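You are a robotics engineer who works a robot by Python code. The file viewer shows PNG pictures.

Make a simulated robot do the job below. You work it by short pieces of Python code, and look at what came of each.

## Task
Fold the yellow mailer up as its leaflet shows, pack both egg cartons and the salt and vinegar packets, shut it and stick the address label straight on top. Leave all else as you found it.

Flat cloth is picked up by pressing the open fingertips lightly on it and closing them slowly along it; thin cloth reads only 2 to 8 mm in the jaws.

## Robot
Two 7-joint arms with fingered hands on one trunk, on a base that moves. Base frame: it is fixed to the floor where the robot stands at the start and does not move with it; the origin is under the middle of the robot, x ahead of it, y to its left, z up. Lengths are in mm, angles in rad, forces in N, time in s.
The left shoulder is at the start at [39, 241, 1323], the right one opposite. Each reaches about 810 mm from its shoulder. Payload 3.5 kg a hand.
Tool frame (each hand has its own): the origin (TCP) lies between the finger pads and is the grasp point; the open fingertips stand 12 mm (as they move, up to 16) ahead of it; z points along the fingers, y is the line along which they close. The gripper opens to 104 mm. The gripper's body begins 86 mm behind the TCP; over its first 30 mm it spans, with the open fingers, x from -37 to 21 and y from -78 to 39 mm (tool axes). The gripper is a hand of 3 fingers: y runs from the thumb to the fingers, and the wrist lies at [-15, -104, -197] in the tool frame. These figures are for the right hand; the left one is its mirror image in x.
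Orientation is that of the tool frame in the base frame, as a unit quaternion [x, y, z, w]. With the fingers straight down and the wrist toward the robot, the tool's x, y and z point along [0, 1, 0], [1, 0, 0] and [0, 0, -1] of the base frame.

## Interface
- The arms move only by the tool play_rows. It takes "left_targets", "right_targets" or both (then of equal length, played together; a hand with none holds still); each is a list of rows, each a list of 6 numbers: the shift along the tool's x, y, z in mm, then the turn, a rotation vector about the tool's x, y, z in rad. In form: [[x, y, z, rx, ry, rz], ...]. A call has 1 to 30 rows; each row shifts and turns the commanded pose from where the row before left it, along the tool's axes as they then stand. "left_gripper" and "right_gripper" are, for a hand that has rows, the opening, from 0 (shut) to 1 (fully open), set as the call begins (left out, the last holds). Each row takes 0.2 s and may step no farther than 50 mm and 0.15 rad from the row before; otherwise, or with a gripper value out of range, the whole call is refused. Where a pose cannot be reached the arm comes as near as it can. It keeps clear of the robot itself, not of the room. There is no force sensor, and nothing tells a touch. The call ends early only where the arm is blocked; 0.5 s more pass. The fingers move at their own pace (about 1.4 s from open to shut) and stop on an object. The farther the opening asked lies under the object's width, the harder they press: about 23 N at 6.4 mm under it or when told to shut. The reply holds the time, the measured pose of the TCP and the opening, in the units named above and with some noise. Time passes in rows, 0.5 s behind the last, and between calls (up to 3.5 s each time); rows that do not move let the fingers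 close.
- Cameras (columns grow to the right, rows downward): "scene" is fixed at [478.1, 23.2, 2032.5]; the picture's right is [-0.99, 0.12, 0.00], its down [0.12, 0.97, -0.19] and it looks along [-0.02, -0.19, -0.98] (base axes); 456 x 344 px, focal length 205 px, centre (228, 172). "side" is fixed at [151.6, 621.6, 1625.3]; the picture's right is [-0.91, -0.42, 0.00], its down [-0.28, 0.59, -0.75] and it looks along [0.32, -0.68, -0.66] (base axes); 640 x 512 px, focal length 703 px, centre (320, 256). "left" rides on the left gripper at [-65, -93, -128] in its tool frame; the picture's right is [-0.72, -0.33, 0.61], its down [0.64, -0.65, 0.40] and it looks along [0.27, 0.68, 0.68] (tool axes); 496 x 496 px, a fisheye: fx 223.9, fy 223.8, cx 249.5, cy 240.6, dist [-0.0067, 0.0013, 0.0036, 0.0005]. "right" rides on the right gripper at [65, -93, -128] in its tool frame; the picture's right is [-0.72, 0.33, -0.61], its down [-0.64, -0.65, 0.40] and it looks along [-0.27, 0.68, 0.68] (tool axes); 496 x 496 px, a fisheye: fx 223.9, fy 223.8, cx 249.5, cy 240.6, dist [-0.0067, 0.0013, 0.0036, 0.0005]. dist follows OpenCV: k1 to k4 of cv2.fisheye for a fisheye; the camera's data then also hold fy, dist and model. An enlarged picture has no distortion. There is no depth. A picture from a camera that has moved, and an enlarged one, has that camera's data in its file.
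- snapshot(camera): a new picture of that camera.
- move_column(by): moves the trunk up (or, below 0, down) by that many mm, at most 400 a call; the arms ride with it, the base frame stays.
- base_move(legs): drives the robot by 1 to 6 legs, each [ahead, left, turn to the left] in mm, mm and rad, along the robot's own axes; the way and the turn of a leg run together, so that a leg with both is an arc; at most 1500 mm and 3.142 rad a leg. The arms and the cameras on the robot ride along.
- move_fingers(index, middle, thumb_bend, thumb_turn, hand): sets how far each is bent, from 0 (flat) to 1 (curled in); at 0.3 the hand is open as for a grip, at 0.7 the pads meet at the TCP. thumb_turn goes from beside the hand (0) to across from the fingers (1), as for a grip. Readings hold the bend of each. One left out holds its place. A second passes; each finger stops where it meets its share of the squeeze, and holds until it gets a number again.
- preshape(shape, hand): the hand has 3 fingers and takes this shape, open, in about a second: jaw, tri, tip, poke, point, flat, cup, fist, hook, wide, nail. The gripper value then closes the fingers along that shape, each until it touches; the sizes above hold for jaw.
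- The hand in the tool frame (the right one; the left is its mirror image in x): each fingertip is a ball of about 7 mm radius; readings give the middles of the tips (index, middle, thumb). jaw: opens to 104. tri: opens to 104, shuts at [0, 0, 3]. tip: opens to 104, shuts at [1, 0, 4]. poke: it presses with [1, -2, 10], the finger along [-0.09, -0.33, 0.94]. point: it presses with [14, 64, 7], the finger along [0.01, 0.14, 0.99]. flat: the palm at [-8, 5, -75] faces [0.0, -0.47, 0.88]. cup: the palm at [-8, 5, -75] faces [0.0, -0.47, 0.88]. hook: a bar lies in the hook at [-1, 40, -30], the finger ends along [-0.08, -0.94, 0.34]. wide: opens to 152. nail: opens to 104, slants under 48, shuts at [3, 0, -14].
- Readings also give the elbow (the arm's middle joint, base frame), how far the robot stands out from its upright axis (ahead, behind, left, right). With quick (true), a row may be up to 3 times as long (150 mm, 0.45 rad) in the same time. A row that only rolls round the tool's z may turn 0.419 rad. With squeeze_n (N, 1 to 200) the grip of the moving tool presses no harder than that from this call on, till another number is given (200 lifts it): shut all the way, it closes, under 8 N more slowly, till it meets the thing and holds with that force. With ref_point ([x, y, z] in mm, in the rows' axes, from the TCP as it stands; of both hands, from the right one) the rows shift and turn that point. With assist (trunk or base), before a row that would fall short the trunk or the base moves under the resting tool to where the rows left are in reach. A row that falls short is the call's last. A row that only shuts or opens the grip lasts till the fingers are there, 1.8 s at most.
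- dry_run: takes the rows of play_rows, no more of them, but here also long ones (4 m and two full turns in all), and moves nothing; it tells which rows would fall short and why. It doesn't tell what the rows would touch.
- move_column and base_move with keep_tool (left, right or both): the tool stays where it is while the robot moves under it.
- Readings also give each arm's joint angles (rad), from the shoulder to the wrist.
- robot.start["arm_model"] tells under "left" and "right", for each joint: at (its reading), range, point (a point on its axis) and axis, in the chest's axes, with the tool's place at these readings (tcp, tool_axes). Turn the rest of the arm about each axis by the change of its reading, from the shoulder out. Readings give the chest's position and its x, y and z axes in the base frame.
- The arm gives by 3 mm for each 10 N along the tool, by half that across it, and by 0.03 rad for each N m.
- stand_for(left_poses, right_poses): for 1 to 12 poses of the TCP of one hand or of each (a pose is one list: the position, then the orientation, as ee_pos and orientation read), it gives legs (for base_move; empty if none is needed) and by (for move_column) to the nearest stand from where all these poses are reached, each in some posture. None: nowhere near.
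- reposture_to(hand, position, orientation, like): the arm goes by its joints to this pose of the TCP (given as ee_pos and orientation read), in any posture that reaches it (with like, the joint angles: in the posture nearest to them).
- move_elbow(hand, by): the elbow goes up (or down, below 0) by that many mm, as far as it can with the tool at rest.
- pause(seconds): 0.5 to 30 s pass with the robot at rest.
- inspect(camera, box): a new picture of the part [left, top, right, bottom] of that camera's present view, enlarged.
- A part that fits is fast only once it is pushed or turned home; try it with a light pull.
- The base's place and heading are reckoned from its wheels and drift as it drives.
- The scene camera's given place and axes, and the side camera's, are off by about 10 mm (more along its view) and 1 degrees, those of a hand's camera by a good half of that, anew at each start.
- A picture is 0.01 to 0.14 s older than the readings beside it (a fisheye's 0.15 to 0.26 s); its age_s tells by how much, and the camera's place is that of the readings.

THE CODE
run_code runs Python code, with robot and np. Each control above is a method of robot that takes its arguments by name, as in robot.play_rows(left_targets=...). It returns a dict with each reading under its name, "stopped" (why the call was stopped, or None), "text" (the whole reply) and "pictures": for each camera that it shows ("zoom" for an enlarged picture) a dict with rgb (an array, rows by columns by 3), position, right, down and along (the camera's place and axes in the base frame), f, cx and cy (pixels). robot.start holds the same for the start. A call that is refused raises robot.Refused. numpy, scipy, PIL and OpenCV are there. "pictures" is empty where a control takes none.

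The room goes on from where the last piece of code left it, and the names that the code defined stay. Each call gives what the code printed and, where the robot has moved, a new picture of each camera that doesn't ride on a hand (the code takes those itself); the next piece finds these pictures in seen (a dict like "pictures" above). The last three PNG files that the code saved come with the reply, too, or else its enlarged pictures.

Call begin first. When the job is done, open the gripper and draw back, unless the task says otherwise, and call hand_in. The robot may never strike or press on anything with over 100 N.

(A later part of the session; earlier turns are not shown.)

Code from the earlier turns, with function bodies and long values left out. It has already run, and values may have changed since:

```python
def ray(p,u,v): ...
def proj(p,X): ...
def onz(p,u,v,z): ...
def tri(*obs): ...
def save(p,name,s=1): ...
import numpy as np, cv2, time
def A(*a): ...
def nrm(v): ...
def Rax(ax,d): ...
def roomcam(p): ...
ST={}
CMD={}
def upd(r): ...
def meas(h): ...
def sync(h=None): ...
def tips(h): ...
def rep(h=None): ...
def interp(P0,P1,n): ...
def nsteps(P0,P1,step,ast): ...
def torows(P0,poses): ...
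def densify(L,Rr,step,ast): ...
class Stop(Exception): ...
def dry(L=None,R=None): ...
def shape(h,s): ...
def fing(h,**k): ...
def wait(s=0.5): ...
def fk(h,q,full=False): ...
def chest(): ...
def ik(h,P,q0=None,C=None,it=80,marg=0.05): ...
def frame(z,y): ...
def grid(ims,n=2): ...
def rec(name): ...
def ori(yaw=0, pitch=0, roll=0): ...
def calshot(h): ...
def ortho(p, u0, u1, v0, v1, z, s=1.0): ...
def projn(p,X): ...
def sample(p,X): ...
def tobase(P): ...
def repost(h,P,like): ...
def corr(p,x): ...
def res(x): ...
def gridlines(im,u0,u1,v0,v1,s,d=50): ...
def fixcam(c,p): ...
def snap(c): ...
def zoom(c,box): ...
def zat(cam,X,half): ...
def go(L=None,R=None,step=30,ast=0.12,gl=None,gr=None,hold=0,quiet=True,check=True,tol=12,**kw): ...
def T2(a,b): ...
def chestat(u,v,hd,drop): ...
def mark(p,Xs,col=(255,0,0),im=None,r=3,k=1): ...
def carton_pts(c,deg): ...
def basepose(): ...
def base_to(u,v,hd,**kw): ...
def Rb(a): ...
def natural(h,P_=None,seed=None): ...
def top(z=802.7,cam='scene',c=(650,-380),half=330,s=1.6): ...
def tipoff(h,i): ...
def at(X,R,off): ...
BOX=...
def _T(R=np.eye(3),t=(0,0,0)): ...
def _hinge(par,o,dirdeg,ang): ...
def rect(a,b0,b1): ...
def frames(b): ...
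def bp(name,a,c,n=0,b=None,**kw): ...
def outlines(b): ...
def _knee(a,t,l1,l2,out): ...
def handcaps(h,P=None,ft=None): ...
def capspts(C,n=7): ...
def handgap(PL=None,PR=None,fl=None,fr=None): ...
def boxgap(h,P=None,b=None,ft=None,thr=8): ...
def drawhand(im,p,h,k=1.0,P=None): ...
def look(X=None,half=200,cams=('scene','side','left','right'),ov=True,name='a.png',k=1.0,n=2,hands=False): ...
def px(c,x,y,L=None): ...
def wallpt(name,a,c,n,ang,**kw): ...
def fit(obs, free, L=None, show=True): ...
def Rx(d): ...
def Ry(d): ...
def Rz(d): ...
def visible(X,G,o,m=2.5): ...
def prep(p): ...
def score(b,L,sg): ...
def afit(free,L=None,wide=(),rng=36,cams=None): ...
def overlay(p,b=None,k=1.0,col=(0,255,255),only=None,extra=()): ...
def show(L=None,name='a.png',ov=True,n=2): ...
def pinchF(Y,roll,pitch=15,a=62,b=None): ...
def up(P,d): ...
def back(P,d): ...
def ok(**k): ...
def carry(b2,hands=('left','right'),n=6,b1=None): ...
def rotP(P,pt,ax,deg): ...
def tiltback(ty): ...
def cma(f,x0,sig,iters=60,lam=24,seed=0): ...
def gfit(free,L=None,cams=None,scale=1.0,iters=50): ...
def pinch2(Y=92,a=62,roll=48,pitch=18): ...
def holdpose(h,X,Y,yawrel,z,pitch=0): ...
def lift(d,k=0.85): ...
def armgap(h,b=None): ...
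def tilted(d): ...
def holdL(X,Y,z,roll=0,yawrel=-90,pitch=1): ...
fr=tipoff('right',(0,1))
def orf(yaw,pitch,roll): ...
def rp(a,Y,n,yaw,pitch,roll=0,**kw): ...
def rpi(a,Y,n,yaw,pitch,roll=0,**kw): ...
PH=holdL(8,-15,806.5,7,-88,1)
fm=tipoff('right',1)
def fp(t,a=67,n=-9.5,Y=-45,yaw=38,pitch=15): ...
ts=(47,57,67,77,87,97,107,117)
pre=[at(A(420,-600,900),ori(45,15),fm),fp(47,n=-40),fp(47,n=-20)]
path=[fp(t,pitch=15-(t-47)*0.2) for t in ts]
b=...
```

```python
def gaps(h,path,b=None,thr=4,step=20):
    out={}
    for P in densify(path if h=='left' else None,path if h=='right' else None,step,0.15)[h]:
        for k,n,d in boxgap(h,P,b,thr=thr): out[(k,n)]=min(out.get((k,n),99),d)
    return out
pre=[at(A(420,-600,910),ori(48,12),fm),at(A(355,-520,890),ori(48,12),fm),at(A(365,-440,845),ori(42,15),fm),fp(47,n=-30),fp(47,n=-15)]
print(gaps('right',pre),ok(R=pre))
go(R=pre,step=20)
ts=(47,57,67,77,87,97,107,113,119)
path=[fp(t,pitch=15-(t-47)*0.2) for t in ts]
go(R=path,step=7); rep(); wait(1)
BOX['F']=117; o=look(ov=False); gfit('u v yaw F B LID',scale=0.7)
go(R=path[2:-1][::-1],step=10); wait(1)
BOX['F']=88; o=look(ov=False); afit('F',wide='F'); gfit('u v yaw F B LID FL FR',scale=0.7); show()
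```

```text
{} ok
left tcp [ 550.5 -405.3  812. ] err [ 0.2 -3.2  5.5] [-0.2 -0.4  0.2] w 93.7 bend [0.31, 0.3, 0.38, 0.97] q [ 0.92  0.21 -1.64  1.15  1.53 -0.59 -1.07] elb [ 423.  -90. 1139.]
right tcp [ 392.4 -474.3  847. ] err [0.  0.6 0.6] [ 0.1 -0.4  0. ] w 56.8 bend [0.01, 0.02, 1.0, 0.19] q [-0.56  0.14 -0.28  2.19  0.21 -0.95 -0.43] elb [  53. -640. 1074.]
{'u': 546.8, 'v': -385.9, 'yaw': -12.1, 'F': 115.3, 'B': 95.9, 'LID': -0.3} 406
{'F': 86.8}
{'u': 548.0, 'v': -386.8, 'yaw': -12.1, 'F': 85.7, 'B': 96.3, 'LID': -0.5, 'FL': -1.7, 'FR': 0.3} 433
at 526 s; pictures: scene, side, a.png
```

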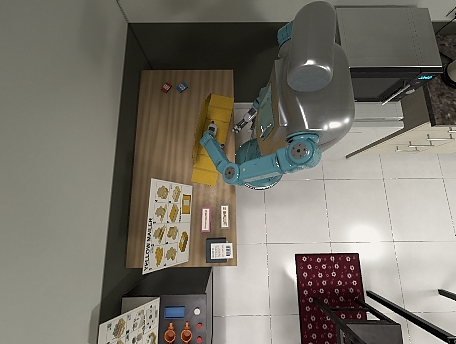

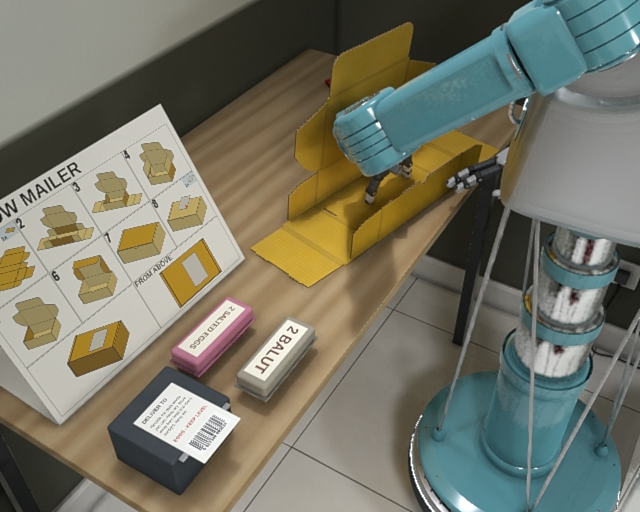

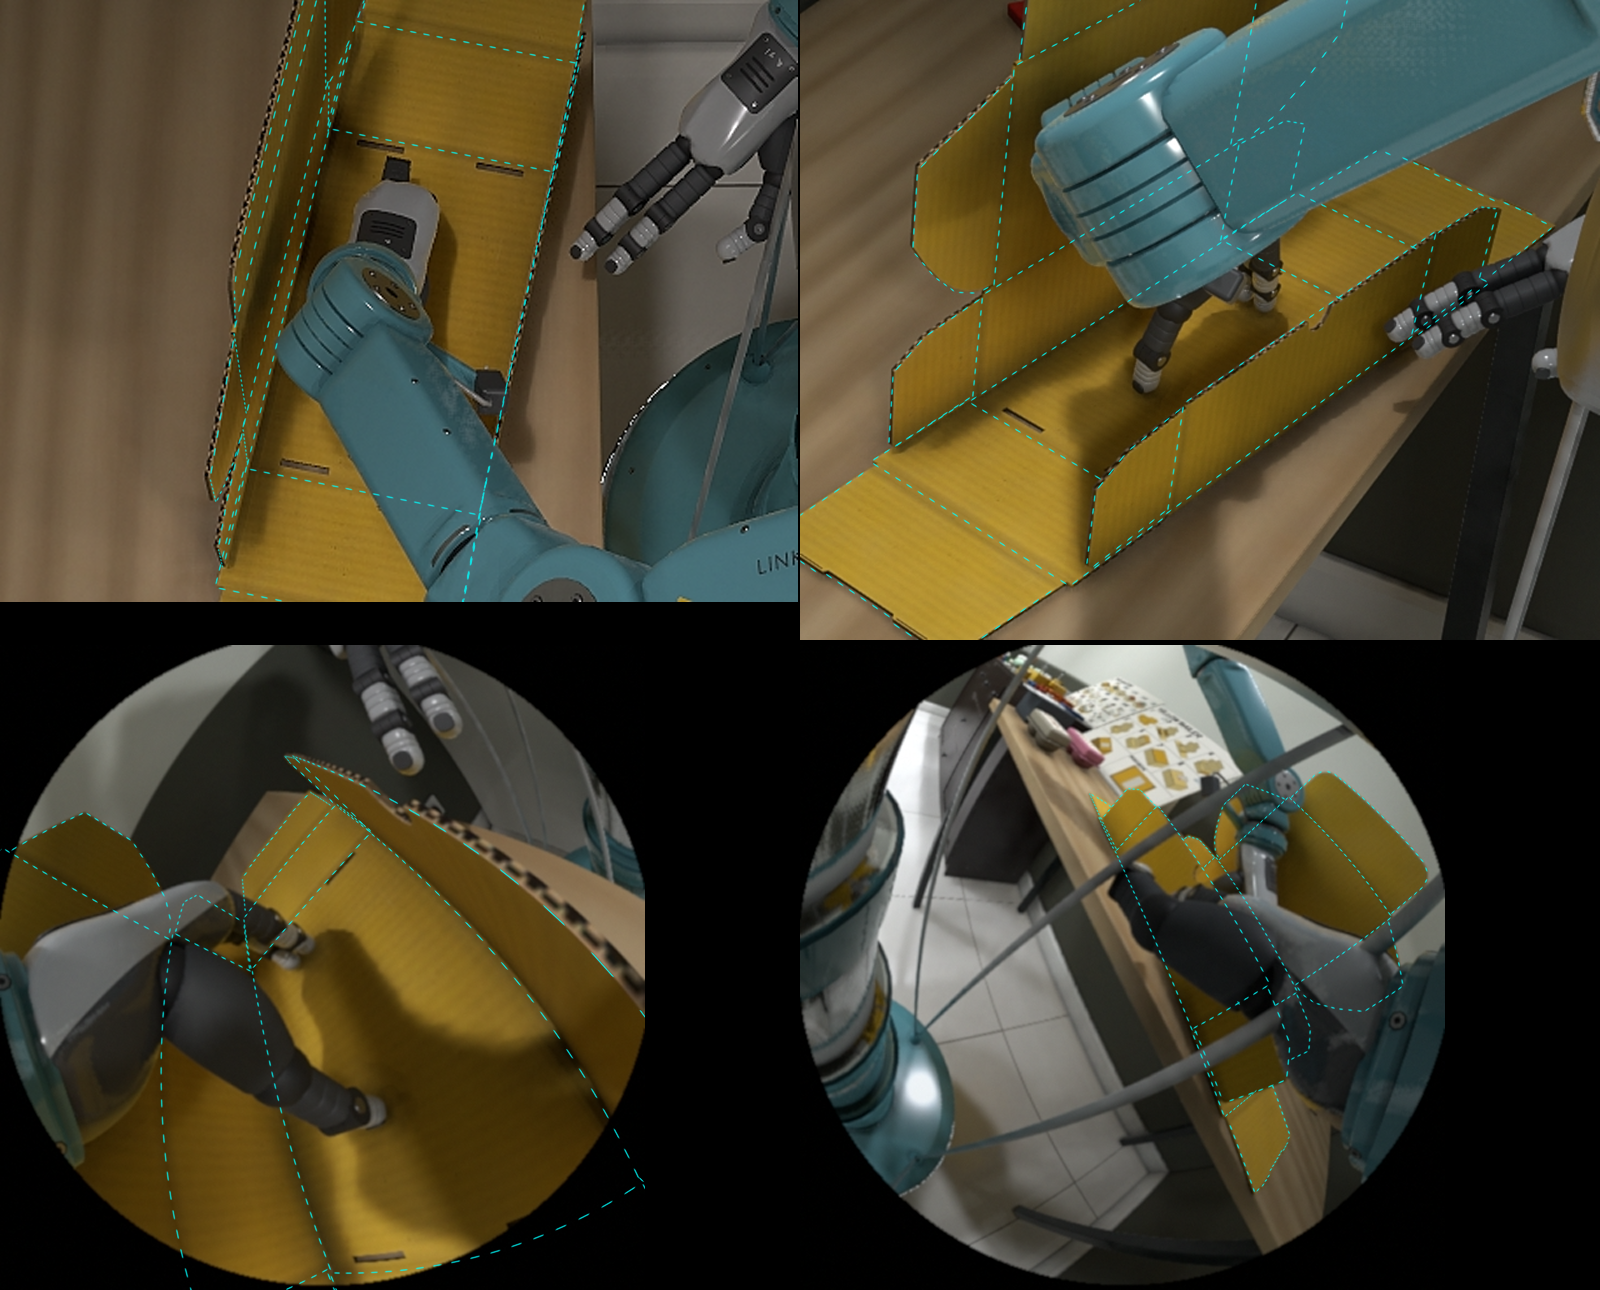

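```python
go(R=[at(A(410,-520,900),ori(45,5),fm),at(A(400,-600,880),ori(55,0),fm)],step=20)
PH=holdL(5,12,806.5,7,-88,1); go(L=[up(CMD['left'],14),up(PH,14)],step=8); go(L=PH,step=4)
def push(h,panel,a,c,R_,n=-9.0,which=(0,1),b=None,**kw):
    # place the hand so that the nearest of the given tips is n off the panel, at (a,c)
    b=dict(b or BOX,**kw); G=frames(b)[panel]; ft=np.array(ST[h+'_fingertips'])[list(which)]; nn=G[:3,2]*np.sign(n)
    k=np.argmin((ft@R_.T)@nn); return at((G@A(a,c,n,1))[:3],R_,ft[k])
def tabpath(h,panel,ts,yaws,a=58,hgt=26,pitch=0):
    sg={'FL':1,'FR':-1,'BL':-1,'BR':1}[panel]
    return [push(h,panel,a,sg*hgt,ori(BOX['yaw']+y_,pitch),**{panel:t},**({'B':min(BOX['B'],91.5)} if panel[0]=='B' and t>20 else {})) for t,y_ in zip(ts,yaws)]
ts=[-25,0,15,30,45,60,75,90,100,110,119]
path=tabpath('right','FR',ts,np.linspace(68,85,len(ts)))
print(ok(R=path),gaps('right',path[:1]))
for P,t in zip(path,ts): b=dict(BOX,FR=max(t,0)); print(t,boxgap('right',P,b,thr=5),[g for g in boxgap('left',None,b,thr=10) if g[0] not in('floor','table')],handgap(PR=P))
```

```text
ok {}
-25 [] [] (150, 'index1', 'middle2')
0 [('FR', 'middle2', 0)] [] (142, 'index1', 'middle2')
15 [('FR', 'middle2', 0)] [] (135, 'index1', 'middle2')
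30 [('FR', 'middle2', 0)] [] (125, 'index1', 'middle2')
45 [('FR', 'middle2', 0)] [] (113, 'index2', 'middle2')
60 [('FR', 'middle2', 0)] [] (99, 'index2', 'middle2')
75 [('FR', 'middle2', 0)] [] (84, 'index2', 'middle2')
90 [('FR', 'middle2', 0)] [] (69, 'index2', 'middle2')
100 [('FR', 'middle2', 0)] [] (59, 'index2', 'middle2')
110 [('FR', 'index2', 0)] [] (38, 'index2', 'middle2')
119 [('FR', 'index2', 0)] [] (28, 'index2', 'middle2')
at 534 s; pictures: scene, side
```

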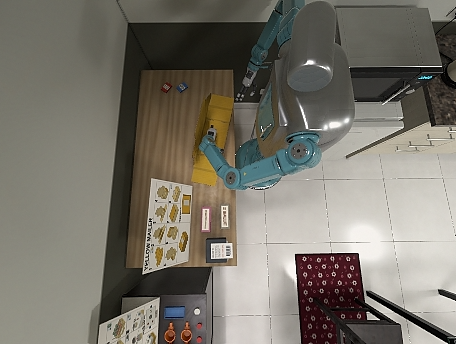

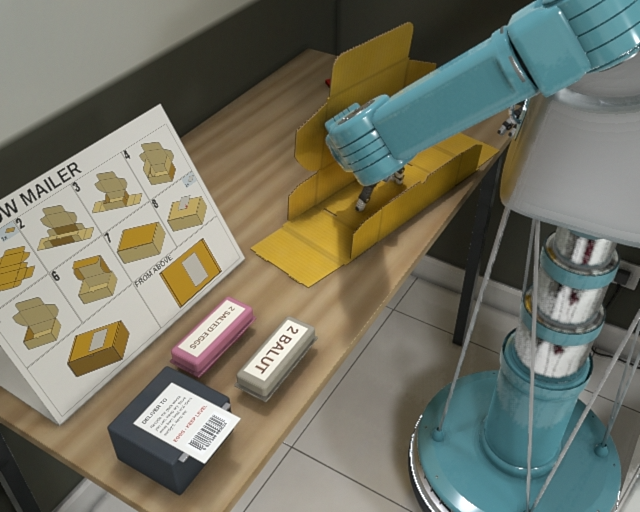

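```python
rep()
go(R=path[0],step=15); go(R=path[1:6],step=6); BOX['FR']=58
o=look(bp('floor',-40,-140,40),140,ov=False); afit('F FR',wide='FR',rng=20); show()
```

```text
left tcp [ 555.8 -377.9  810. ] err [ 0.4 -1.8  3.5] [-0.4 -0.1  0.4] w 100.9 bend [0.3, 0.31, 0.28, 0.97] q [ 0.9   0.27 -1.6   1.18  1.57 -0.61 -1.14] elb [ 420.  -69. 1135.]
right tcp [ 329.2 -679.6  862.1] err [-0.7  0.9  0.3] [-0.4 -0.5 -0.2] w 57.0 bend [0.01, 0.0, 1.0, 0.19] q [-1.02  1.35 -0.09  2.13  0.87 -0.12 -0.34] elb [ 158. -899. 1277.]
{'F': 86.5, 'FR': 60.4}
at 540 s; pictures: scene, side, a.png
```

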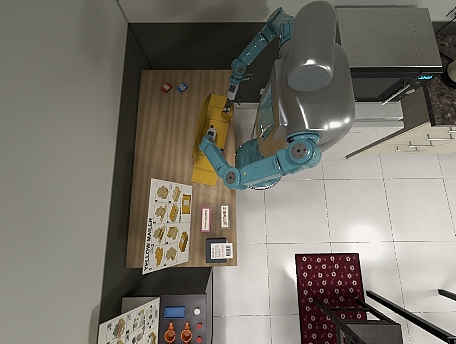

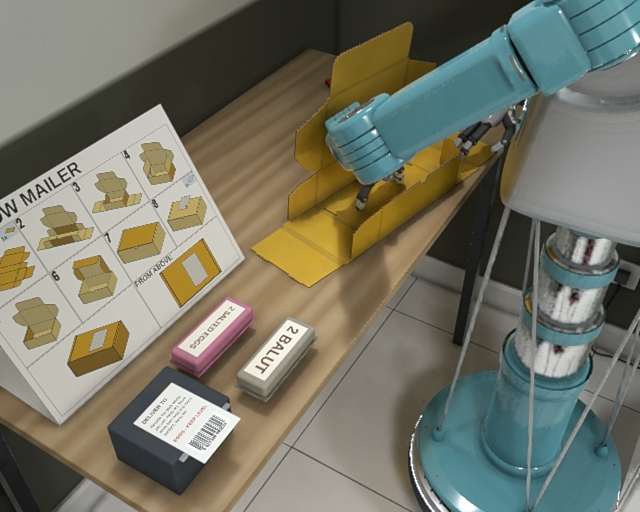

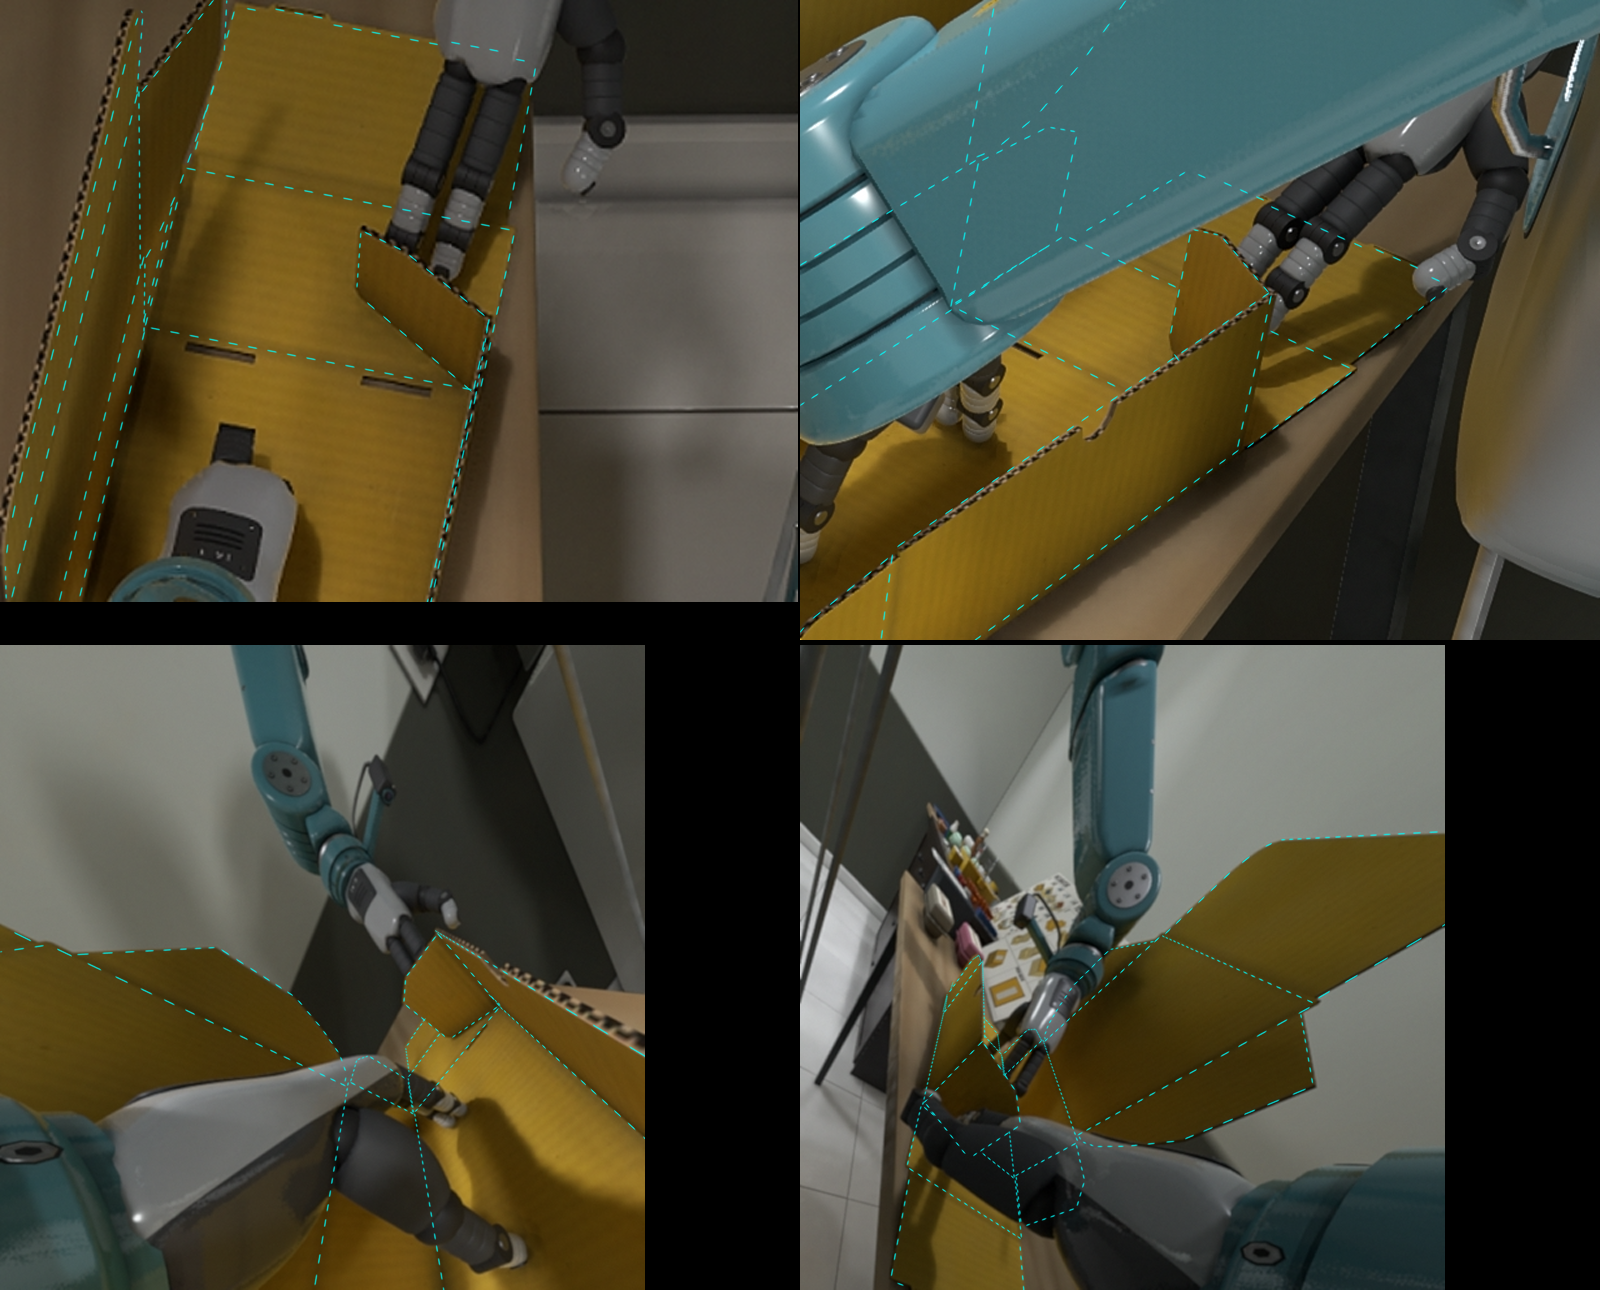

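```python
go(R=path[6:],step=6); wait(0.5); go(R=path[4:-1][::-1],step=10)
go(R=(CMD['right'][0]+Rz(BOX['yaw'])@A(20,-60,20),None)); BOX['FR']=90
o=look(bp('floor',-40,-140,40),140,ov=False); afit('F FR',wide='FR',rng=20); rep('right')
ts=[-25,0,15,30,45,60,75,90,100,110,119]
path=tabpath('right','BR',ts,[94,96,96,95,94,92,90,88,87,86,85],hgt=24)
pre=[at(bp('floor',20,-260,50),ori(BOX['yaw']+90),fm),at(bp('floor',105,-240,35),ori(BOX['yaw']+92),fm)]
print(ok(R=pre+path),gaps('right',pre+path[:1]))
for P,t in zip(path,ts): b=dict(BOX,BR=max(t,0),B=96 if t<20 else 91.5); print(t,boxgap('right',P,b,thr=5),[g for g in boxgap('left',None,b,thr=10) if g[0] not in('floor','table')],handgap(PR=P))
```

```text
{'F': 75.7, 'FR': 67.0}
right tcp [ 417.5 -696.7  831.8] err [ 0.9 -2.9  0.3] [ 0.1 -0.4 -0.1] w 57.1 bend [0.01, 0.0, 1.0, 0.19] q [-0.22  1.23 -0.58  1.81  1.72 -0.44 -1.22] elb [ 197. -881. 1221.]
ok {}
-25 [] [] (134, 'middle1', 'index2')
0 [('BR', 'index2', -1)] [] (129, 'middle1', 'index2')
15 [('BR', 'index2', -1)] [] (122, 'middle2', 'middle2')
30 [('BR', 'index2', 0)] [] (112, 'middle2', 'middle2')
45 [('BR', 'index2', 0)] [] (100, 'middle2', 'middle2')
60 [('BR', 'index2', 0)] [] (87, 'middle2', 'middle2')
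75 [('BR', 'middle2', 0)] [] (78, 'middle2', 'middle2')
90 [('BR', 'middle2', 0)] [] (64, 'middle2', 'middle2')
100 [('BR', 'middle2', 0)] [] (54, 'middle2', 'middle2')
110 [('BR', 'middle2', 0)] [] (44, 'middle2', 'middle2')
119 [('BR', 'middle2', 0)] [] (35, 'middle2', 'middle2')
at 554 s; pictures: scene, side, a.png
```

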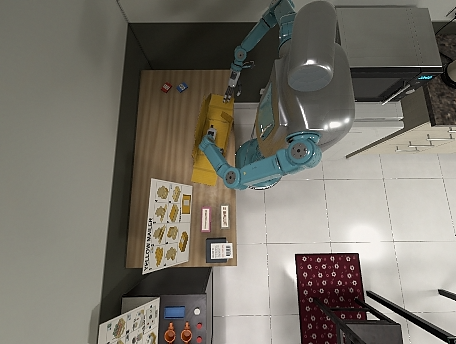

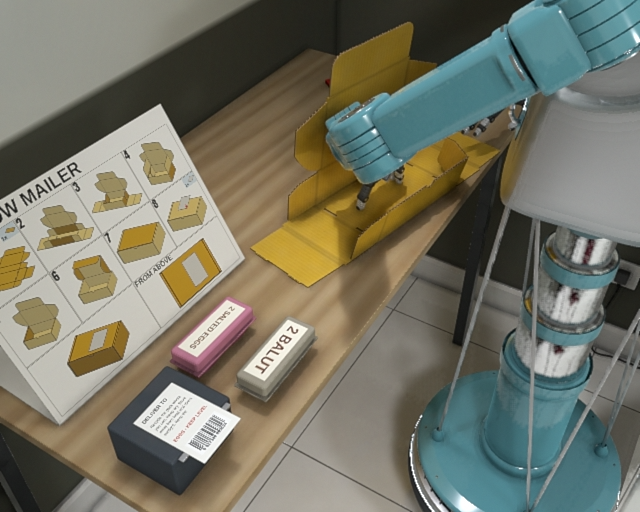

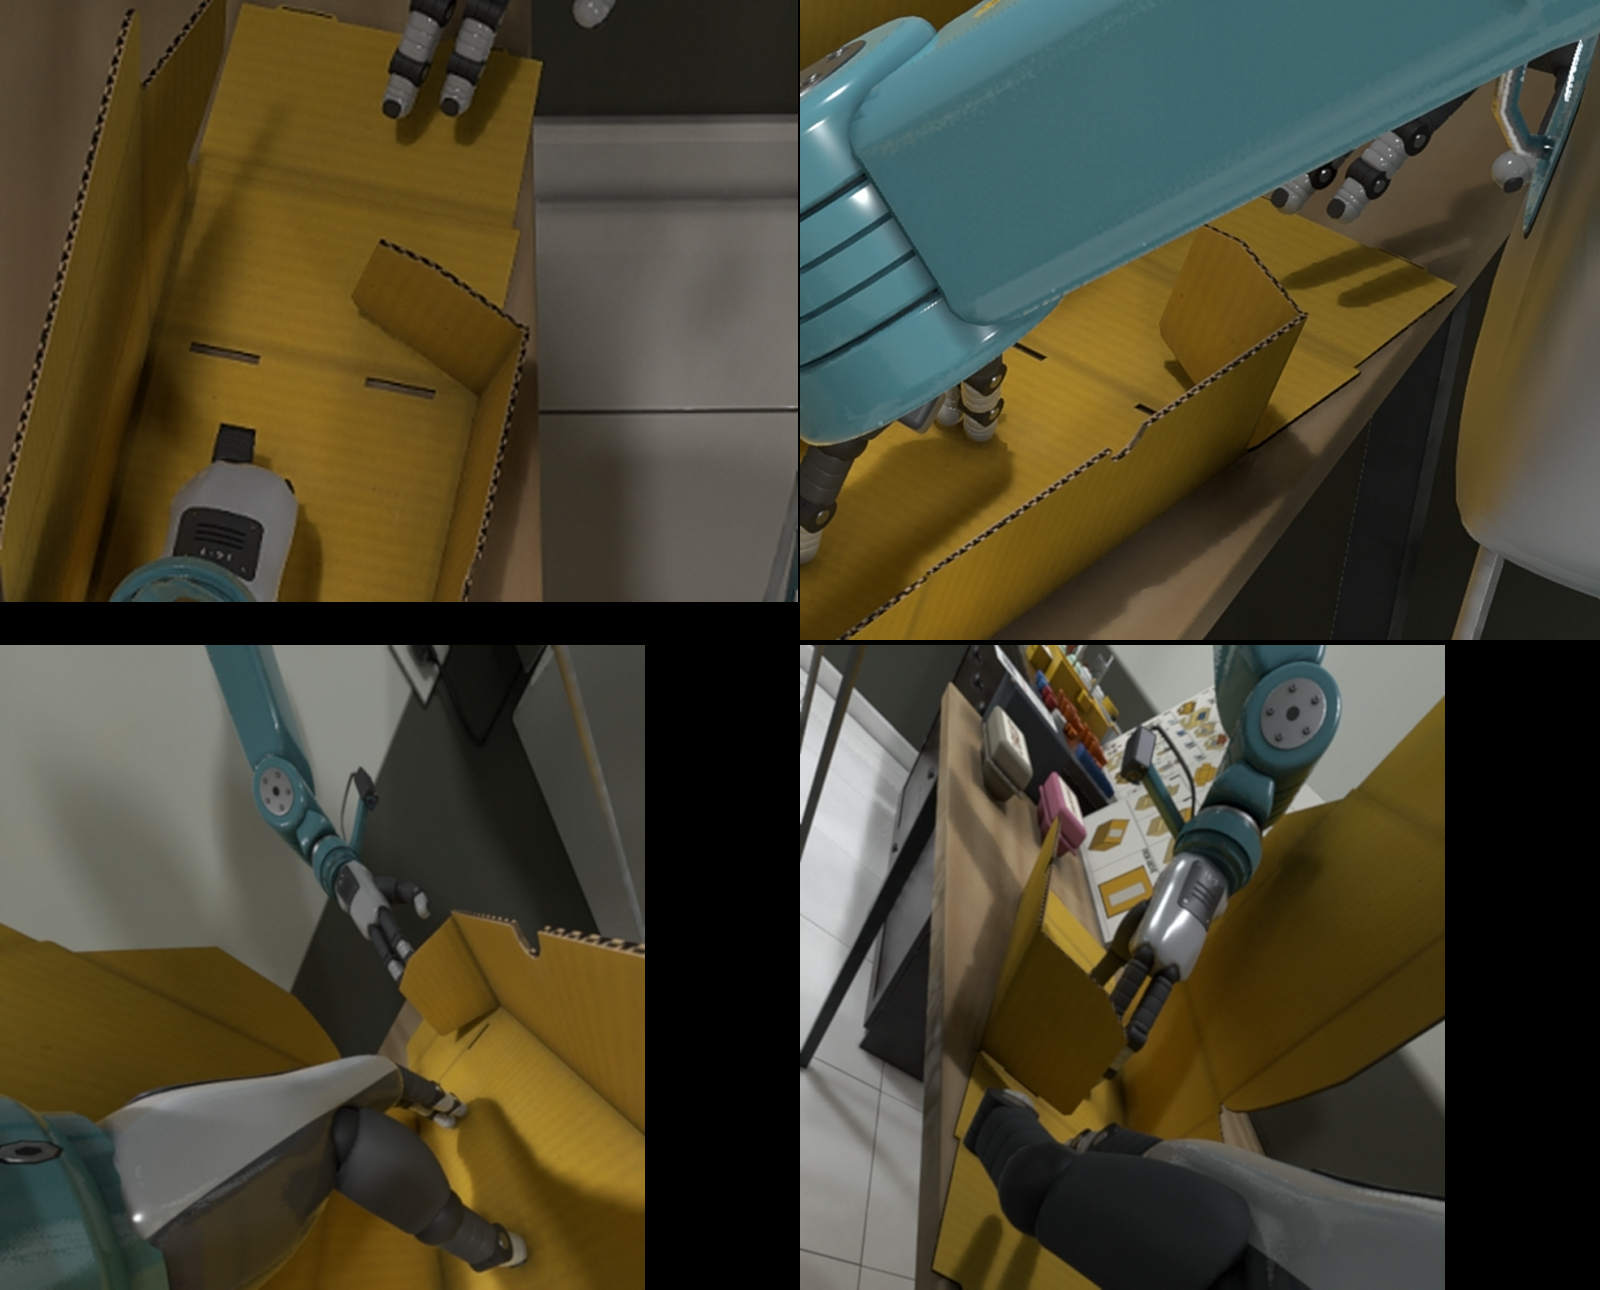

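```python
def tabpath(h,panel,ts,yaws,a=58,hgt=26,pitch=0,which=1,**kw):
    sg={'FL':1,'FR':-1,'BL':-1,'BR':1}[panel]; a=np.broadcast_to(a,len(ts))
    return [push(h,panel,a_,sg*hgt,ori(BOX['yaw']+y_,pitch),which=(which,),**{panel:t},**kw) for t,y_,a_ in zip(ts,yaws,a)]
ts=[55,70,82,92,102,112,121]
path=tabpath('right','FR',ts,[80,82,84,86,88,90,92],a=[50,52,55,57,59,61,63],hgt=28,F=88)
go(R=path[0],step=15); go(R=path[1:],step=5); BOX.update(F=88,FR=120)
o=look(bp('floor',-40,-120,40),140,ov=False); afit('F FR',wide='FR',rng=20); show(name='b.png')
go(R=(CMD['right'][0]+Rz(BOX['yaw'])@A(0,-90,5),None),step=8); BOX['FR']=90
o=look(bp('floor',-40,-120,40),140,ov=False); afit('F FR',wide='FR',rng=20); show()
```

```text
{'F': 78.0, 'FR': 117.0}
{'F': 78.0, 'FR': 85.0}
at 569 s; pictures: scene, side, b.png, a.png
```

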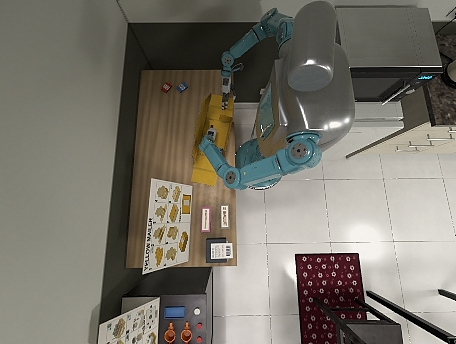

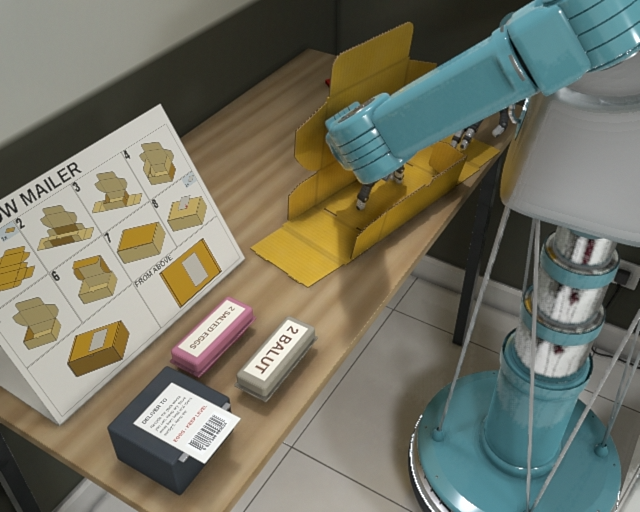

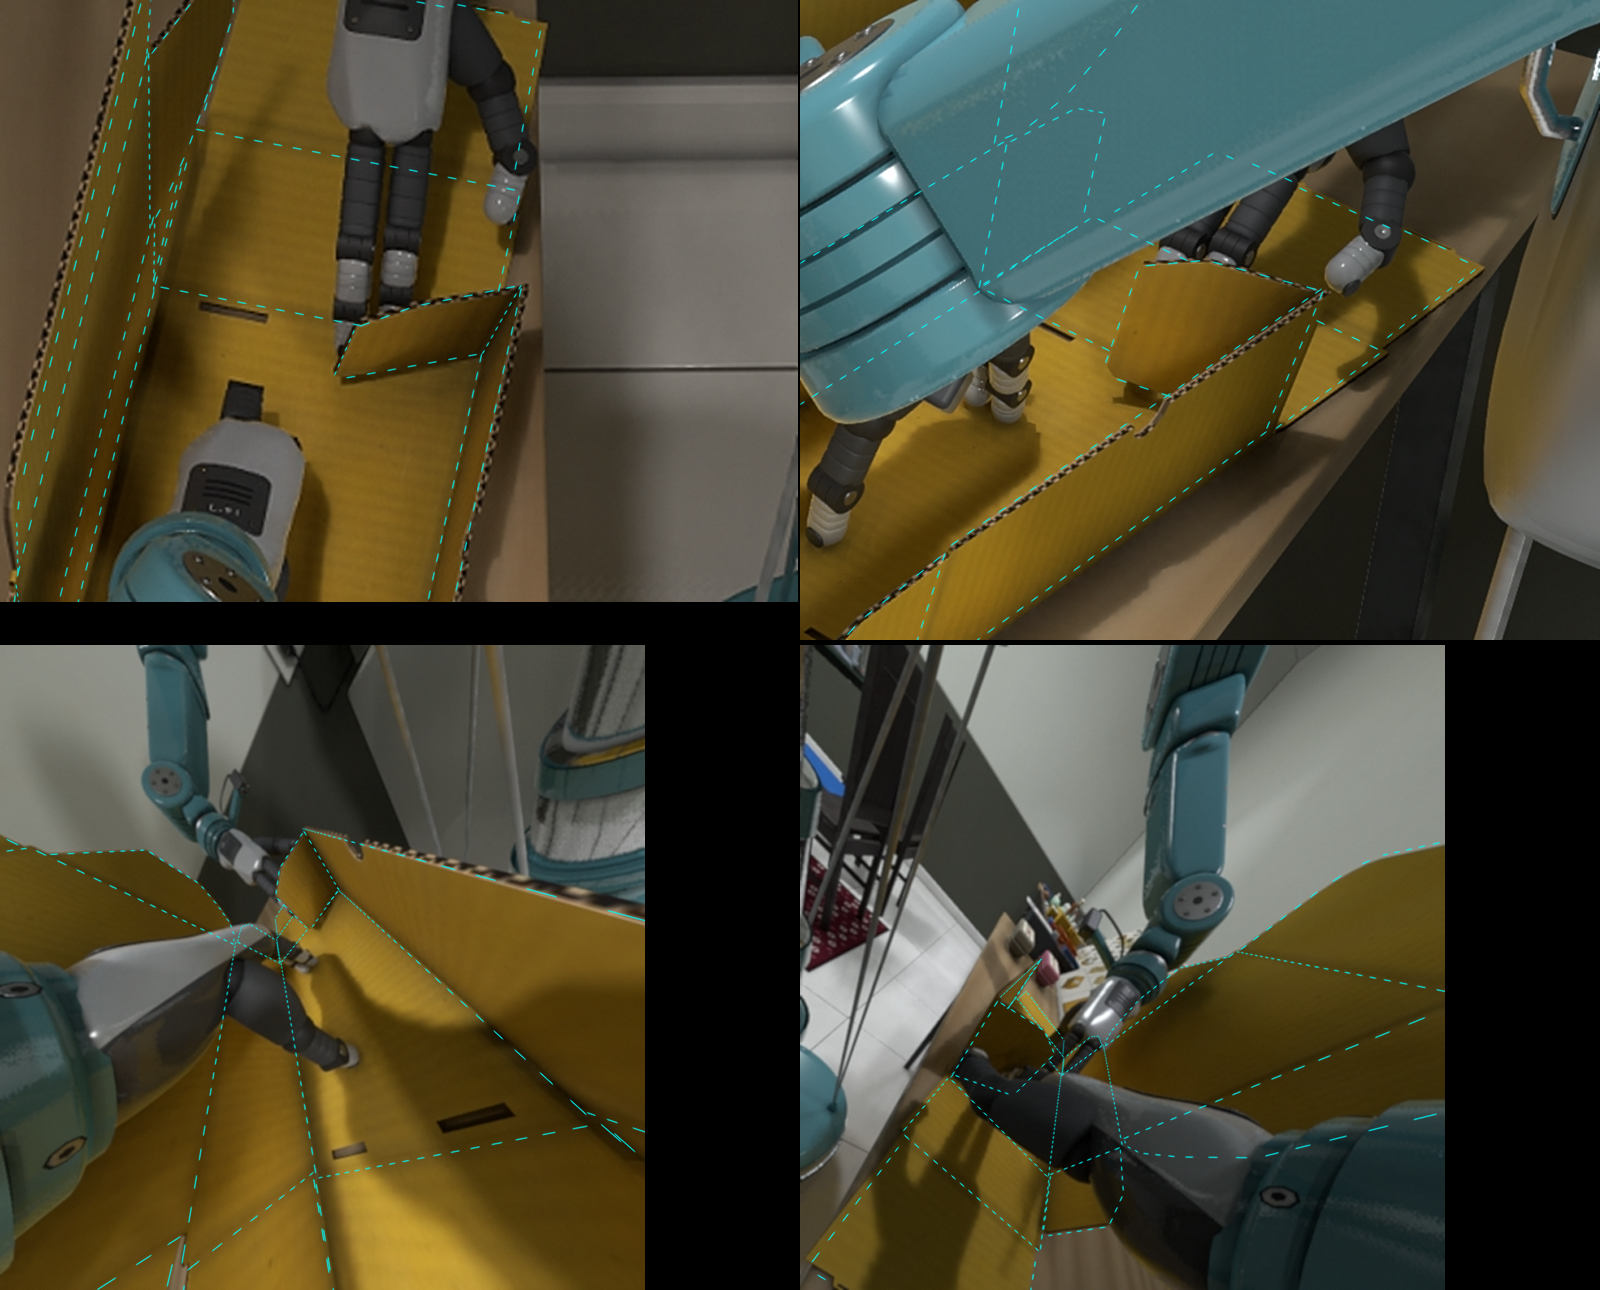

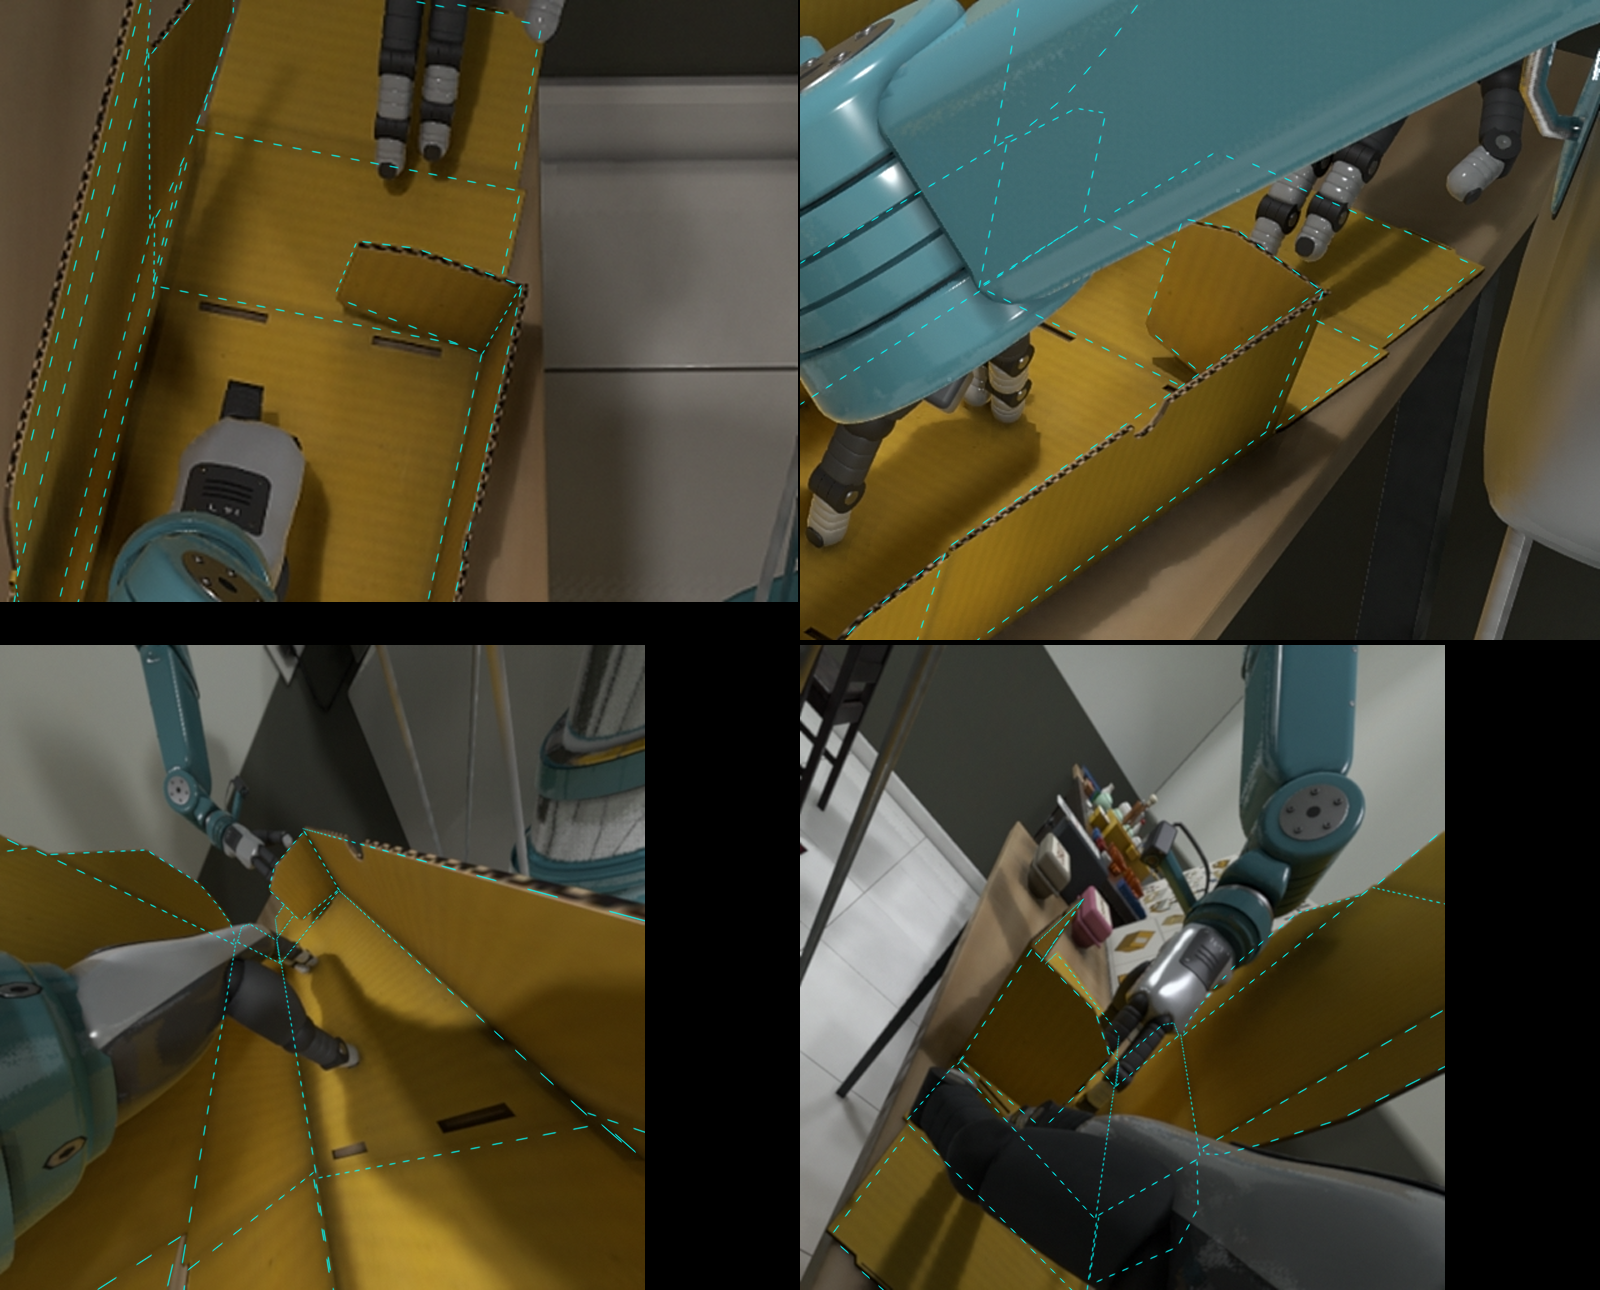

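```python
def push(h,panel,a,c,R_,n=-9.0,ref=1,which=(0,1),b=None,**kw):
    b=dict(b or BOX,**kw); G=frames(b)[panel]; ft=np.array(ST[h+'_fingertips']); nn=G[:3,2]*np.sign(n)
    dd=(ft@R_.T)@nn; sh=dd[ref]-dd[list(which)].min()
    return at((G@A(a,c,n,1))[:3]+nn*sh,R_,ft[ref])
def tabpath(h,panel,ts,yaws,a=58,hgt=26,pitch=0,ref=1,**kw):
    sg={'FL':1,'FR':-1,'BL':-1,'BR':1}[panel]; a=np.broadcast_to(a,len(ts))
    return [push(h,panel,a_,sg*hgt,ori(BOX['yaw']+y_,pitch),ref=ref,**{panel:t},**kw) for t,y_,a_ in zip(ts,yaws,a)]
ts=[-25,0,15,30,45,60,75,90,100,110,120]
path=tabpath('right','BR',ts,[94,96,96,95,94,92,90,86,82,78,75],a=[58,58,58,58,58,58,59,60,61,62,63],hgt=25,ref=0,B=92)
pre=[at(bp('floor',20,-270,45),ori(BOX['yaw']+90),fm),at(bp('floor',115,-250,35),ori(BOX['yaw']+92),fm)]
print(ok(R=pre+path),gaps('right',pre+path[:1]))
print([boxgap('right',P,dict(BOX,BR=max(t,0),B=92),thr=3) for P,t in zip(path,ts)][-3:])
go(R=pre+path[:1],step=20); go(R=path[1:6],step=6); BOX.update(BR=60,B=92)
o=look(bp('floor',40,-140,40),140,ov=False); afit('B BR LID',wide='BR',rng=20); show()
```

```text
ok {}
[[('BR', 'middle2', 0)], [('BR', 'middle2', 0)], [('BR', 'middle2', 0)]]
{'B': 94.9, 'BR': 53.4, 'LID': -1.9}
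at 579 s; pictures: scene, side, a.png
```

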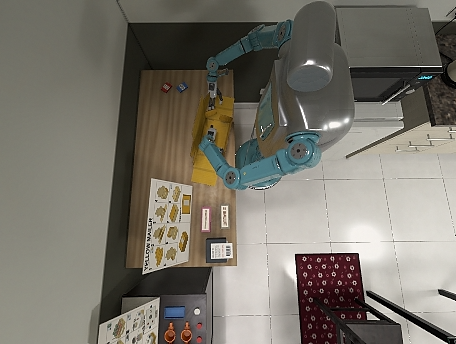

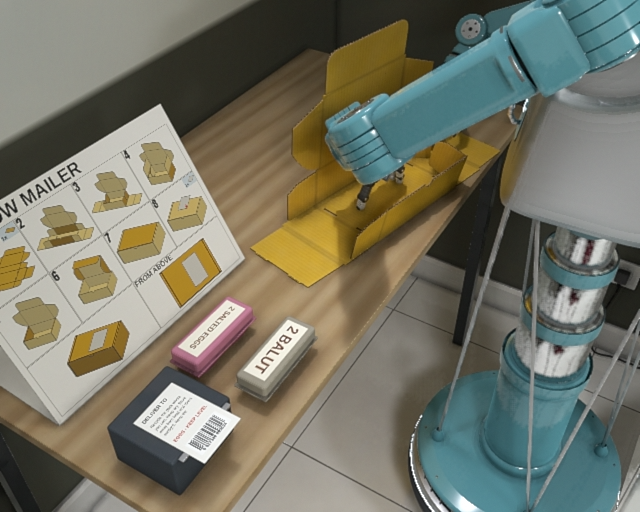

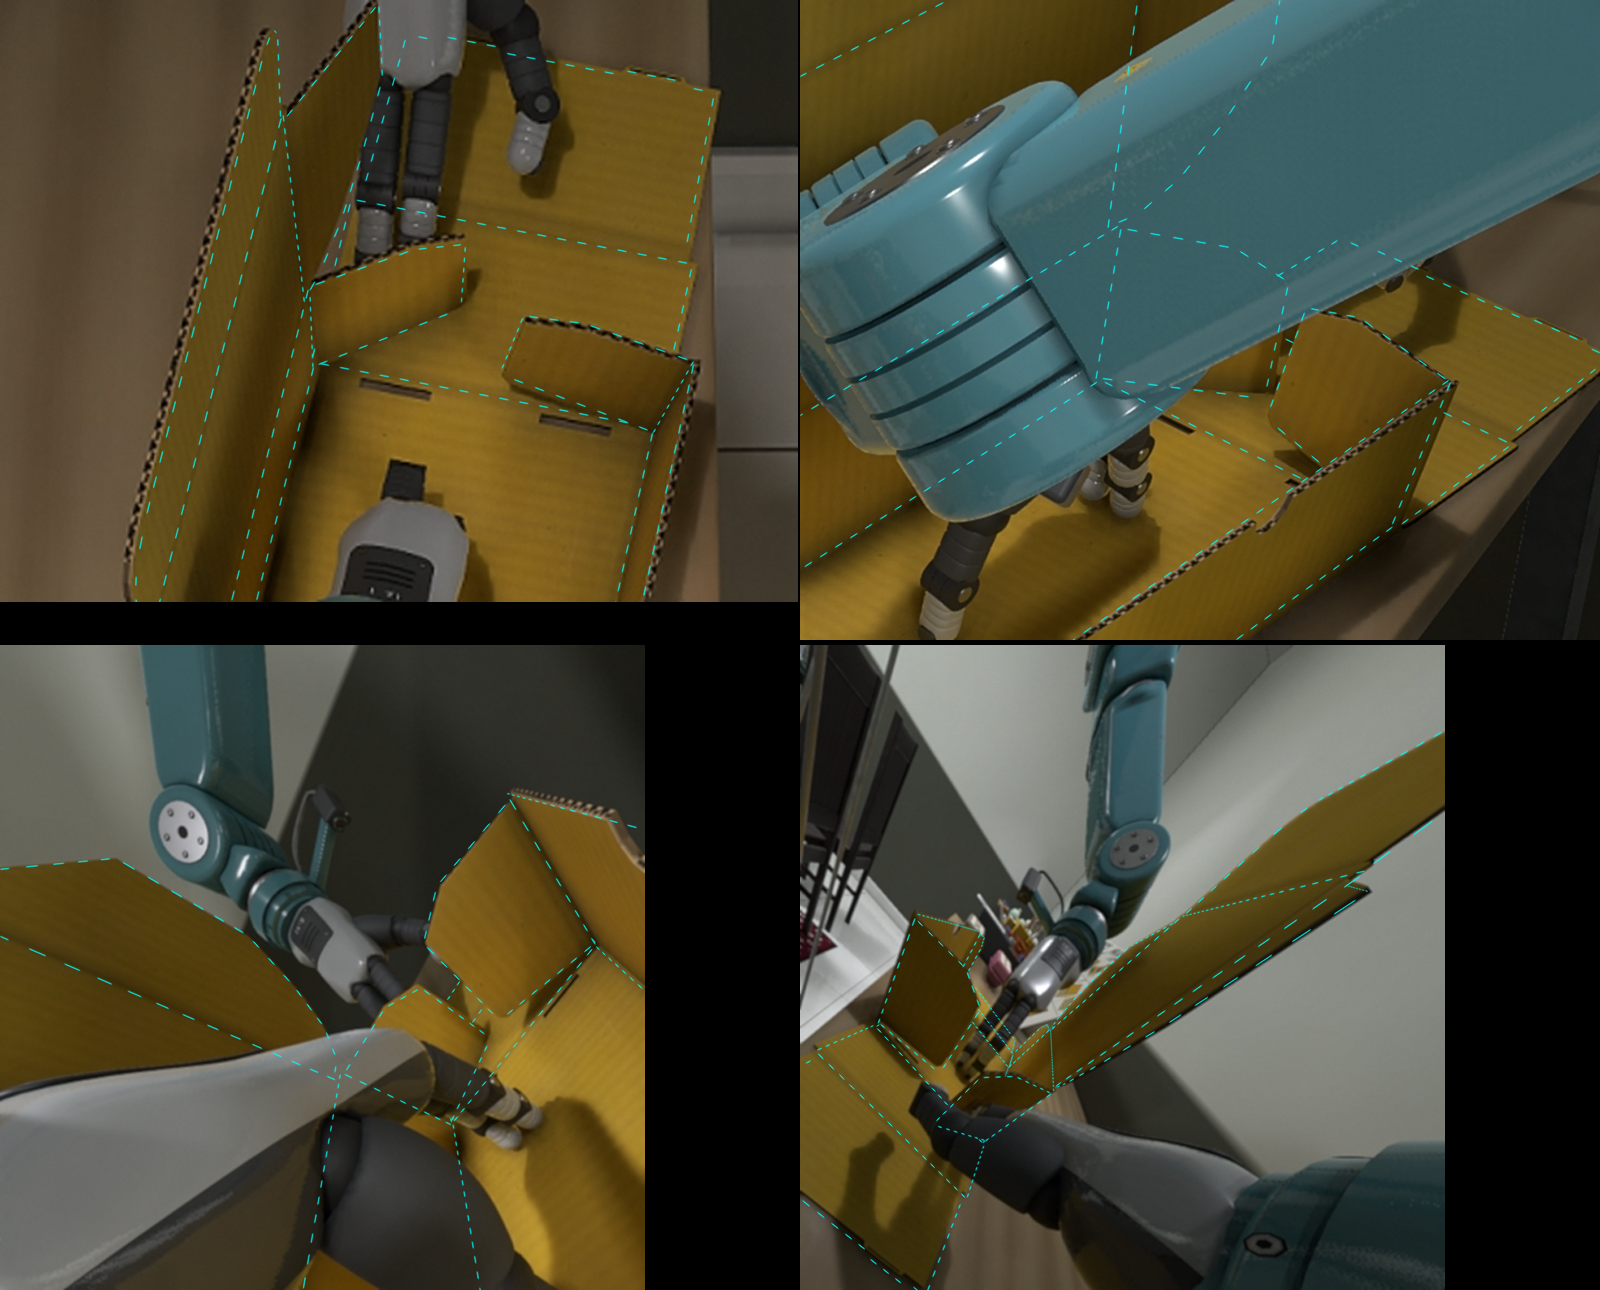

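```python
go(R=path[6:],step=5); BOX['BR']=116
o=look(bp('floor',30,-120,40),140,ov=False); afit('B BR LID',wide='BR',rng=20)
go(R=(CMD['right'][0]+Rz(BOX['yaw'])@A(-8,-100,5),None),step=8); BOX['BR']=88
o=look(bp('floor',10,-120,40),140,ov=False); afit('B BR LID F FR',wide='BR',rng=20); show()
```

```text
{'B': 93.2, 'BR': 123.0, 'LID': -0.5}
{'B': 94.9, 'BR': 86.8, 'LID': -4.7, 'F': 77.2, 'FR': 85.8}
at 592 s; pictures: scene, side, a.png
```

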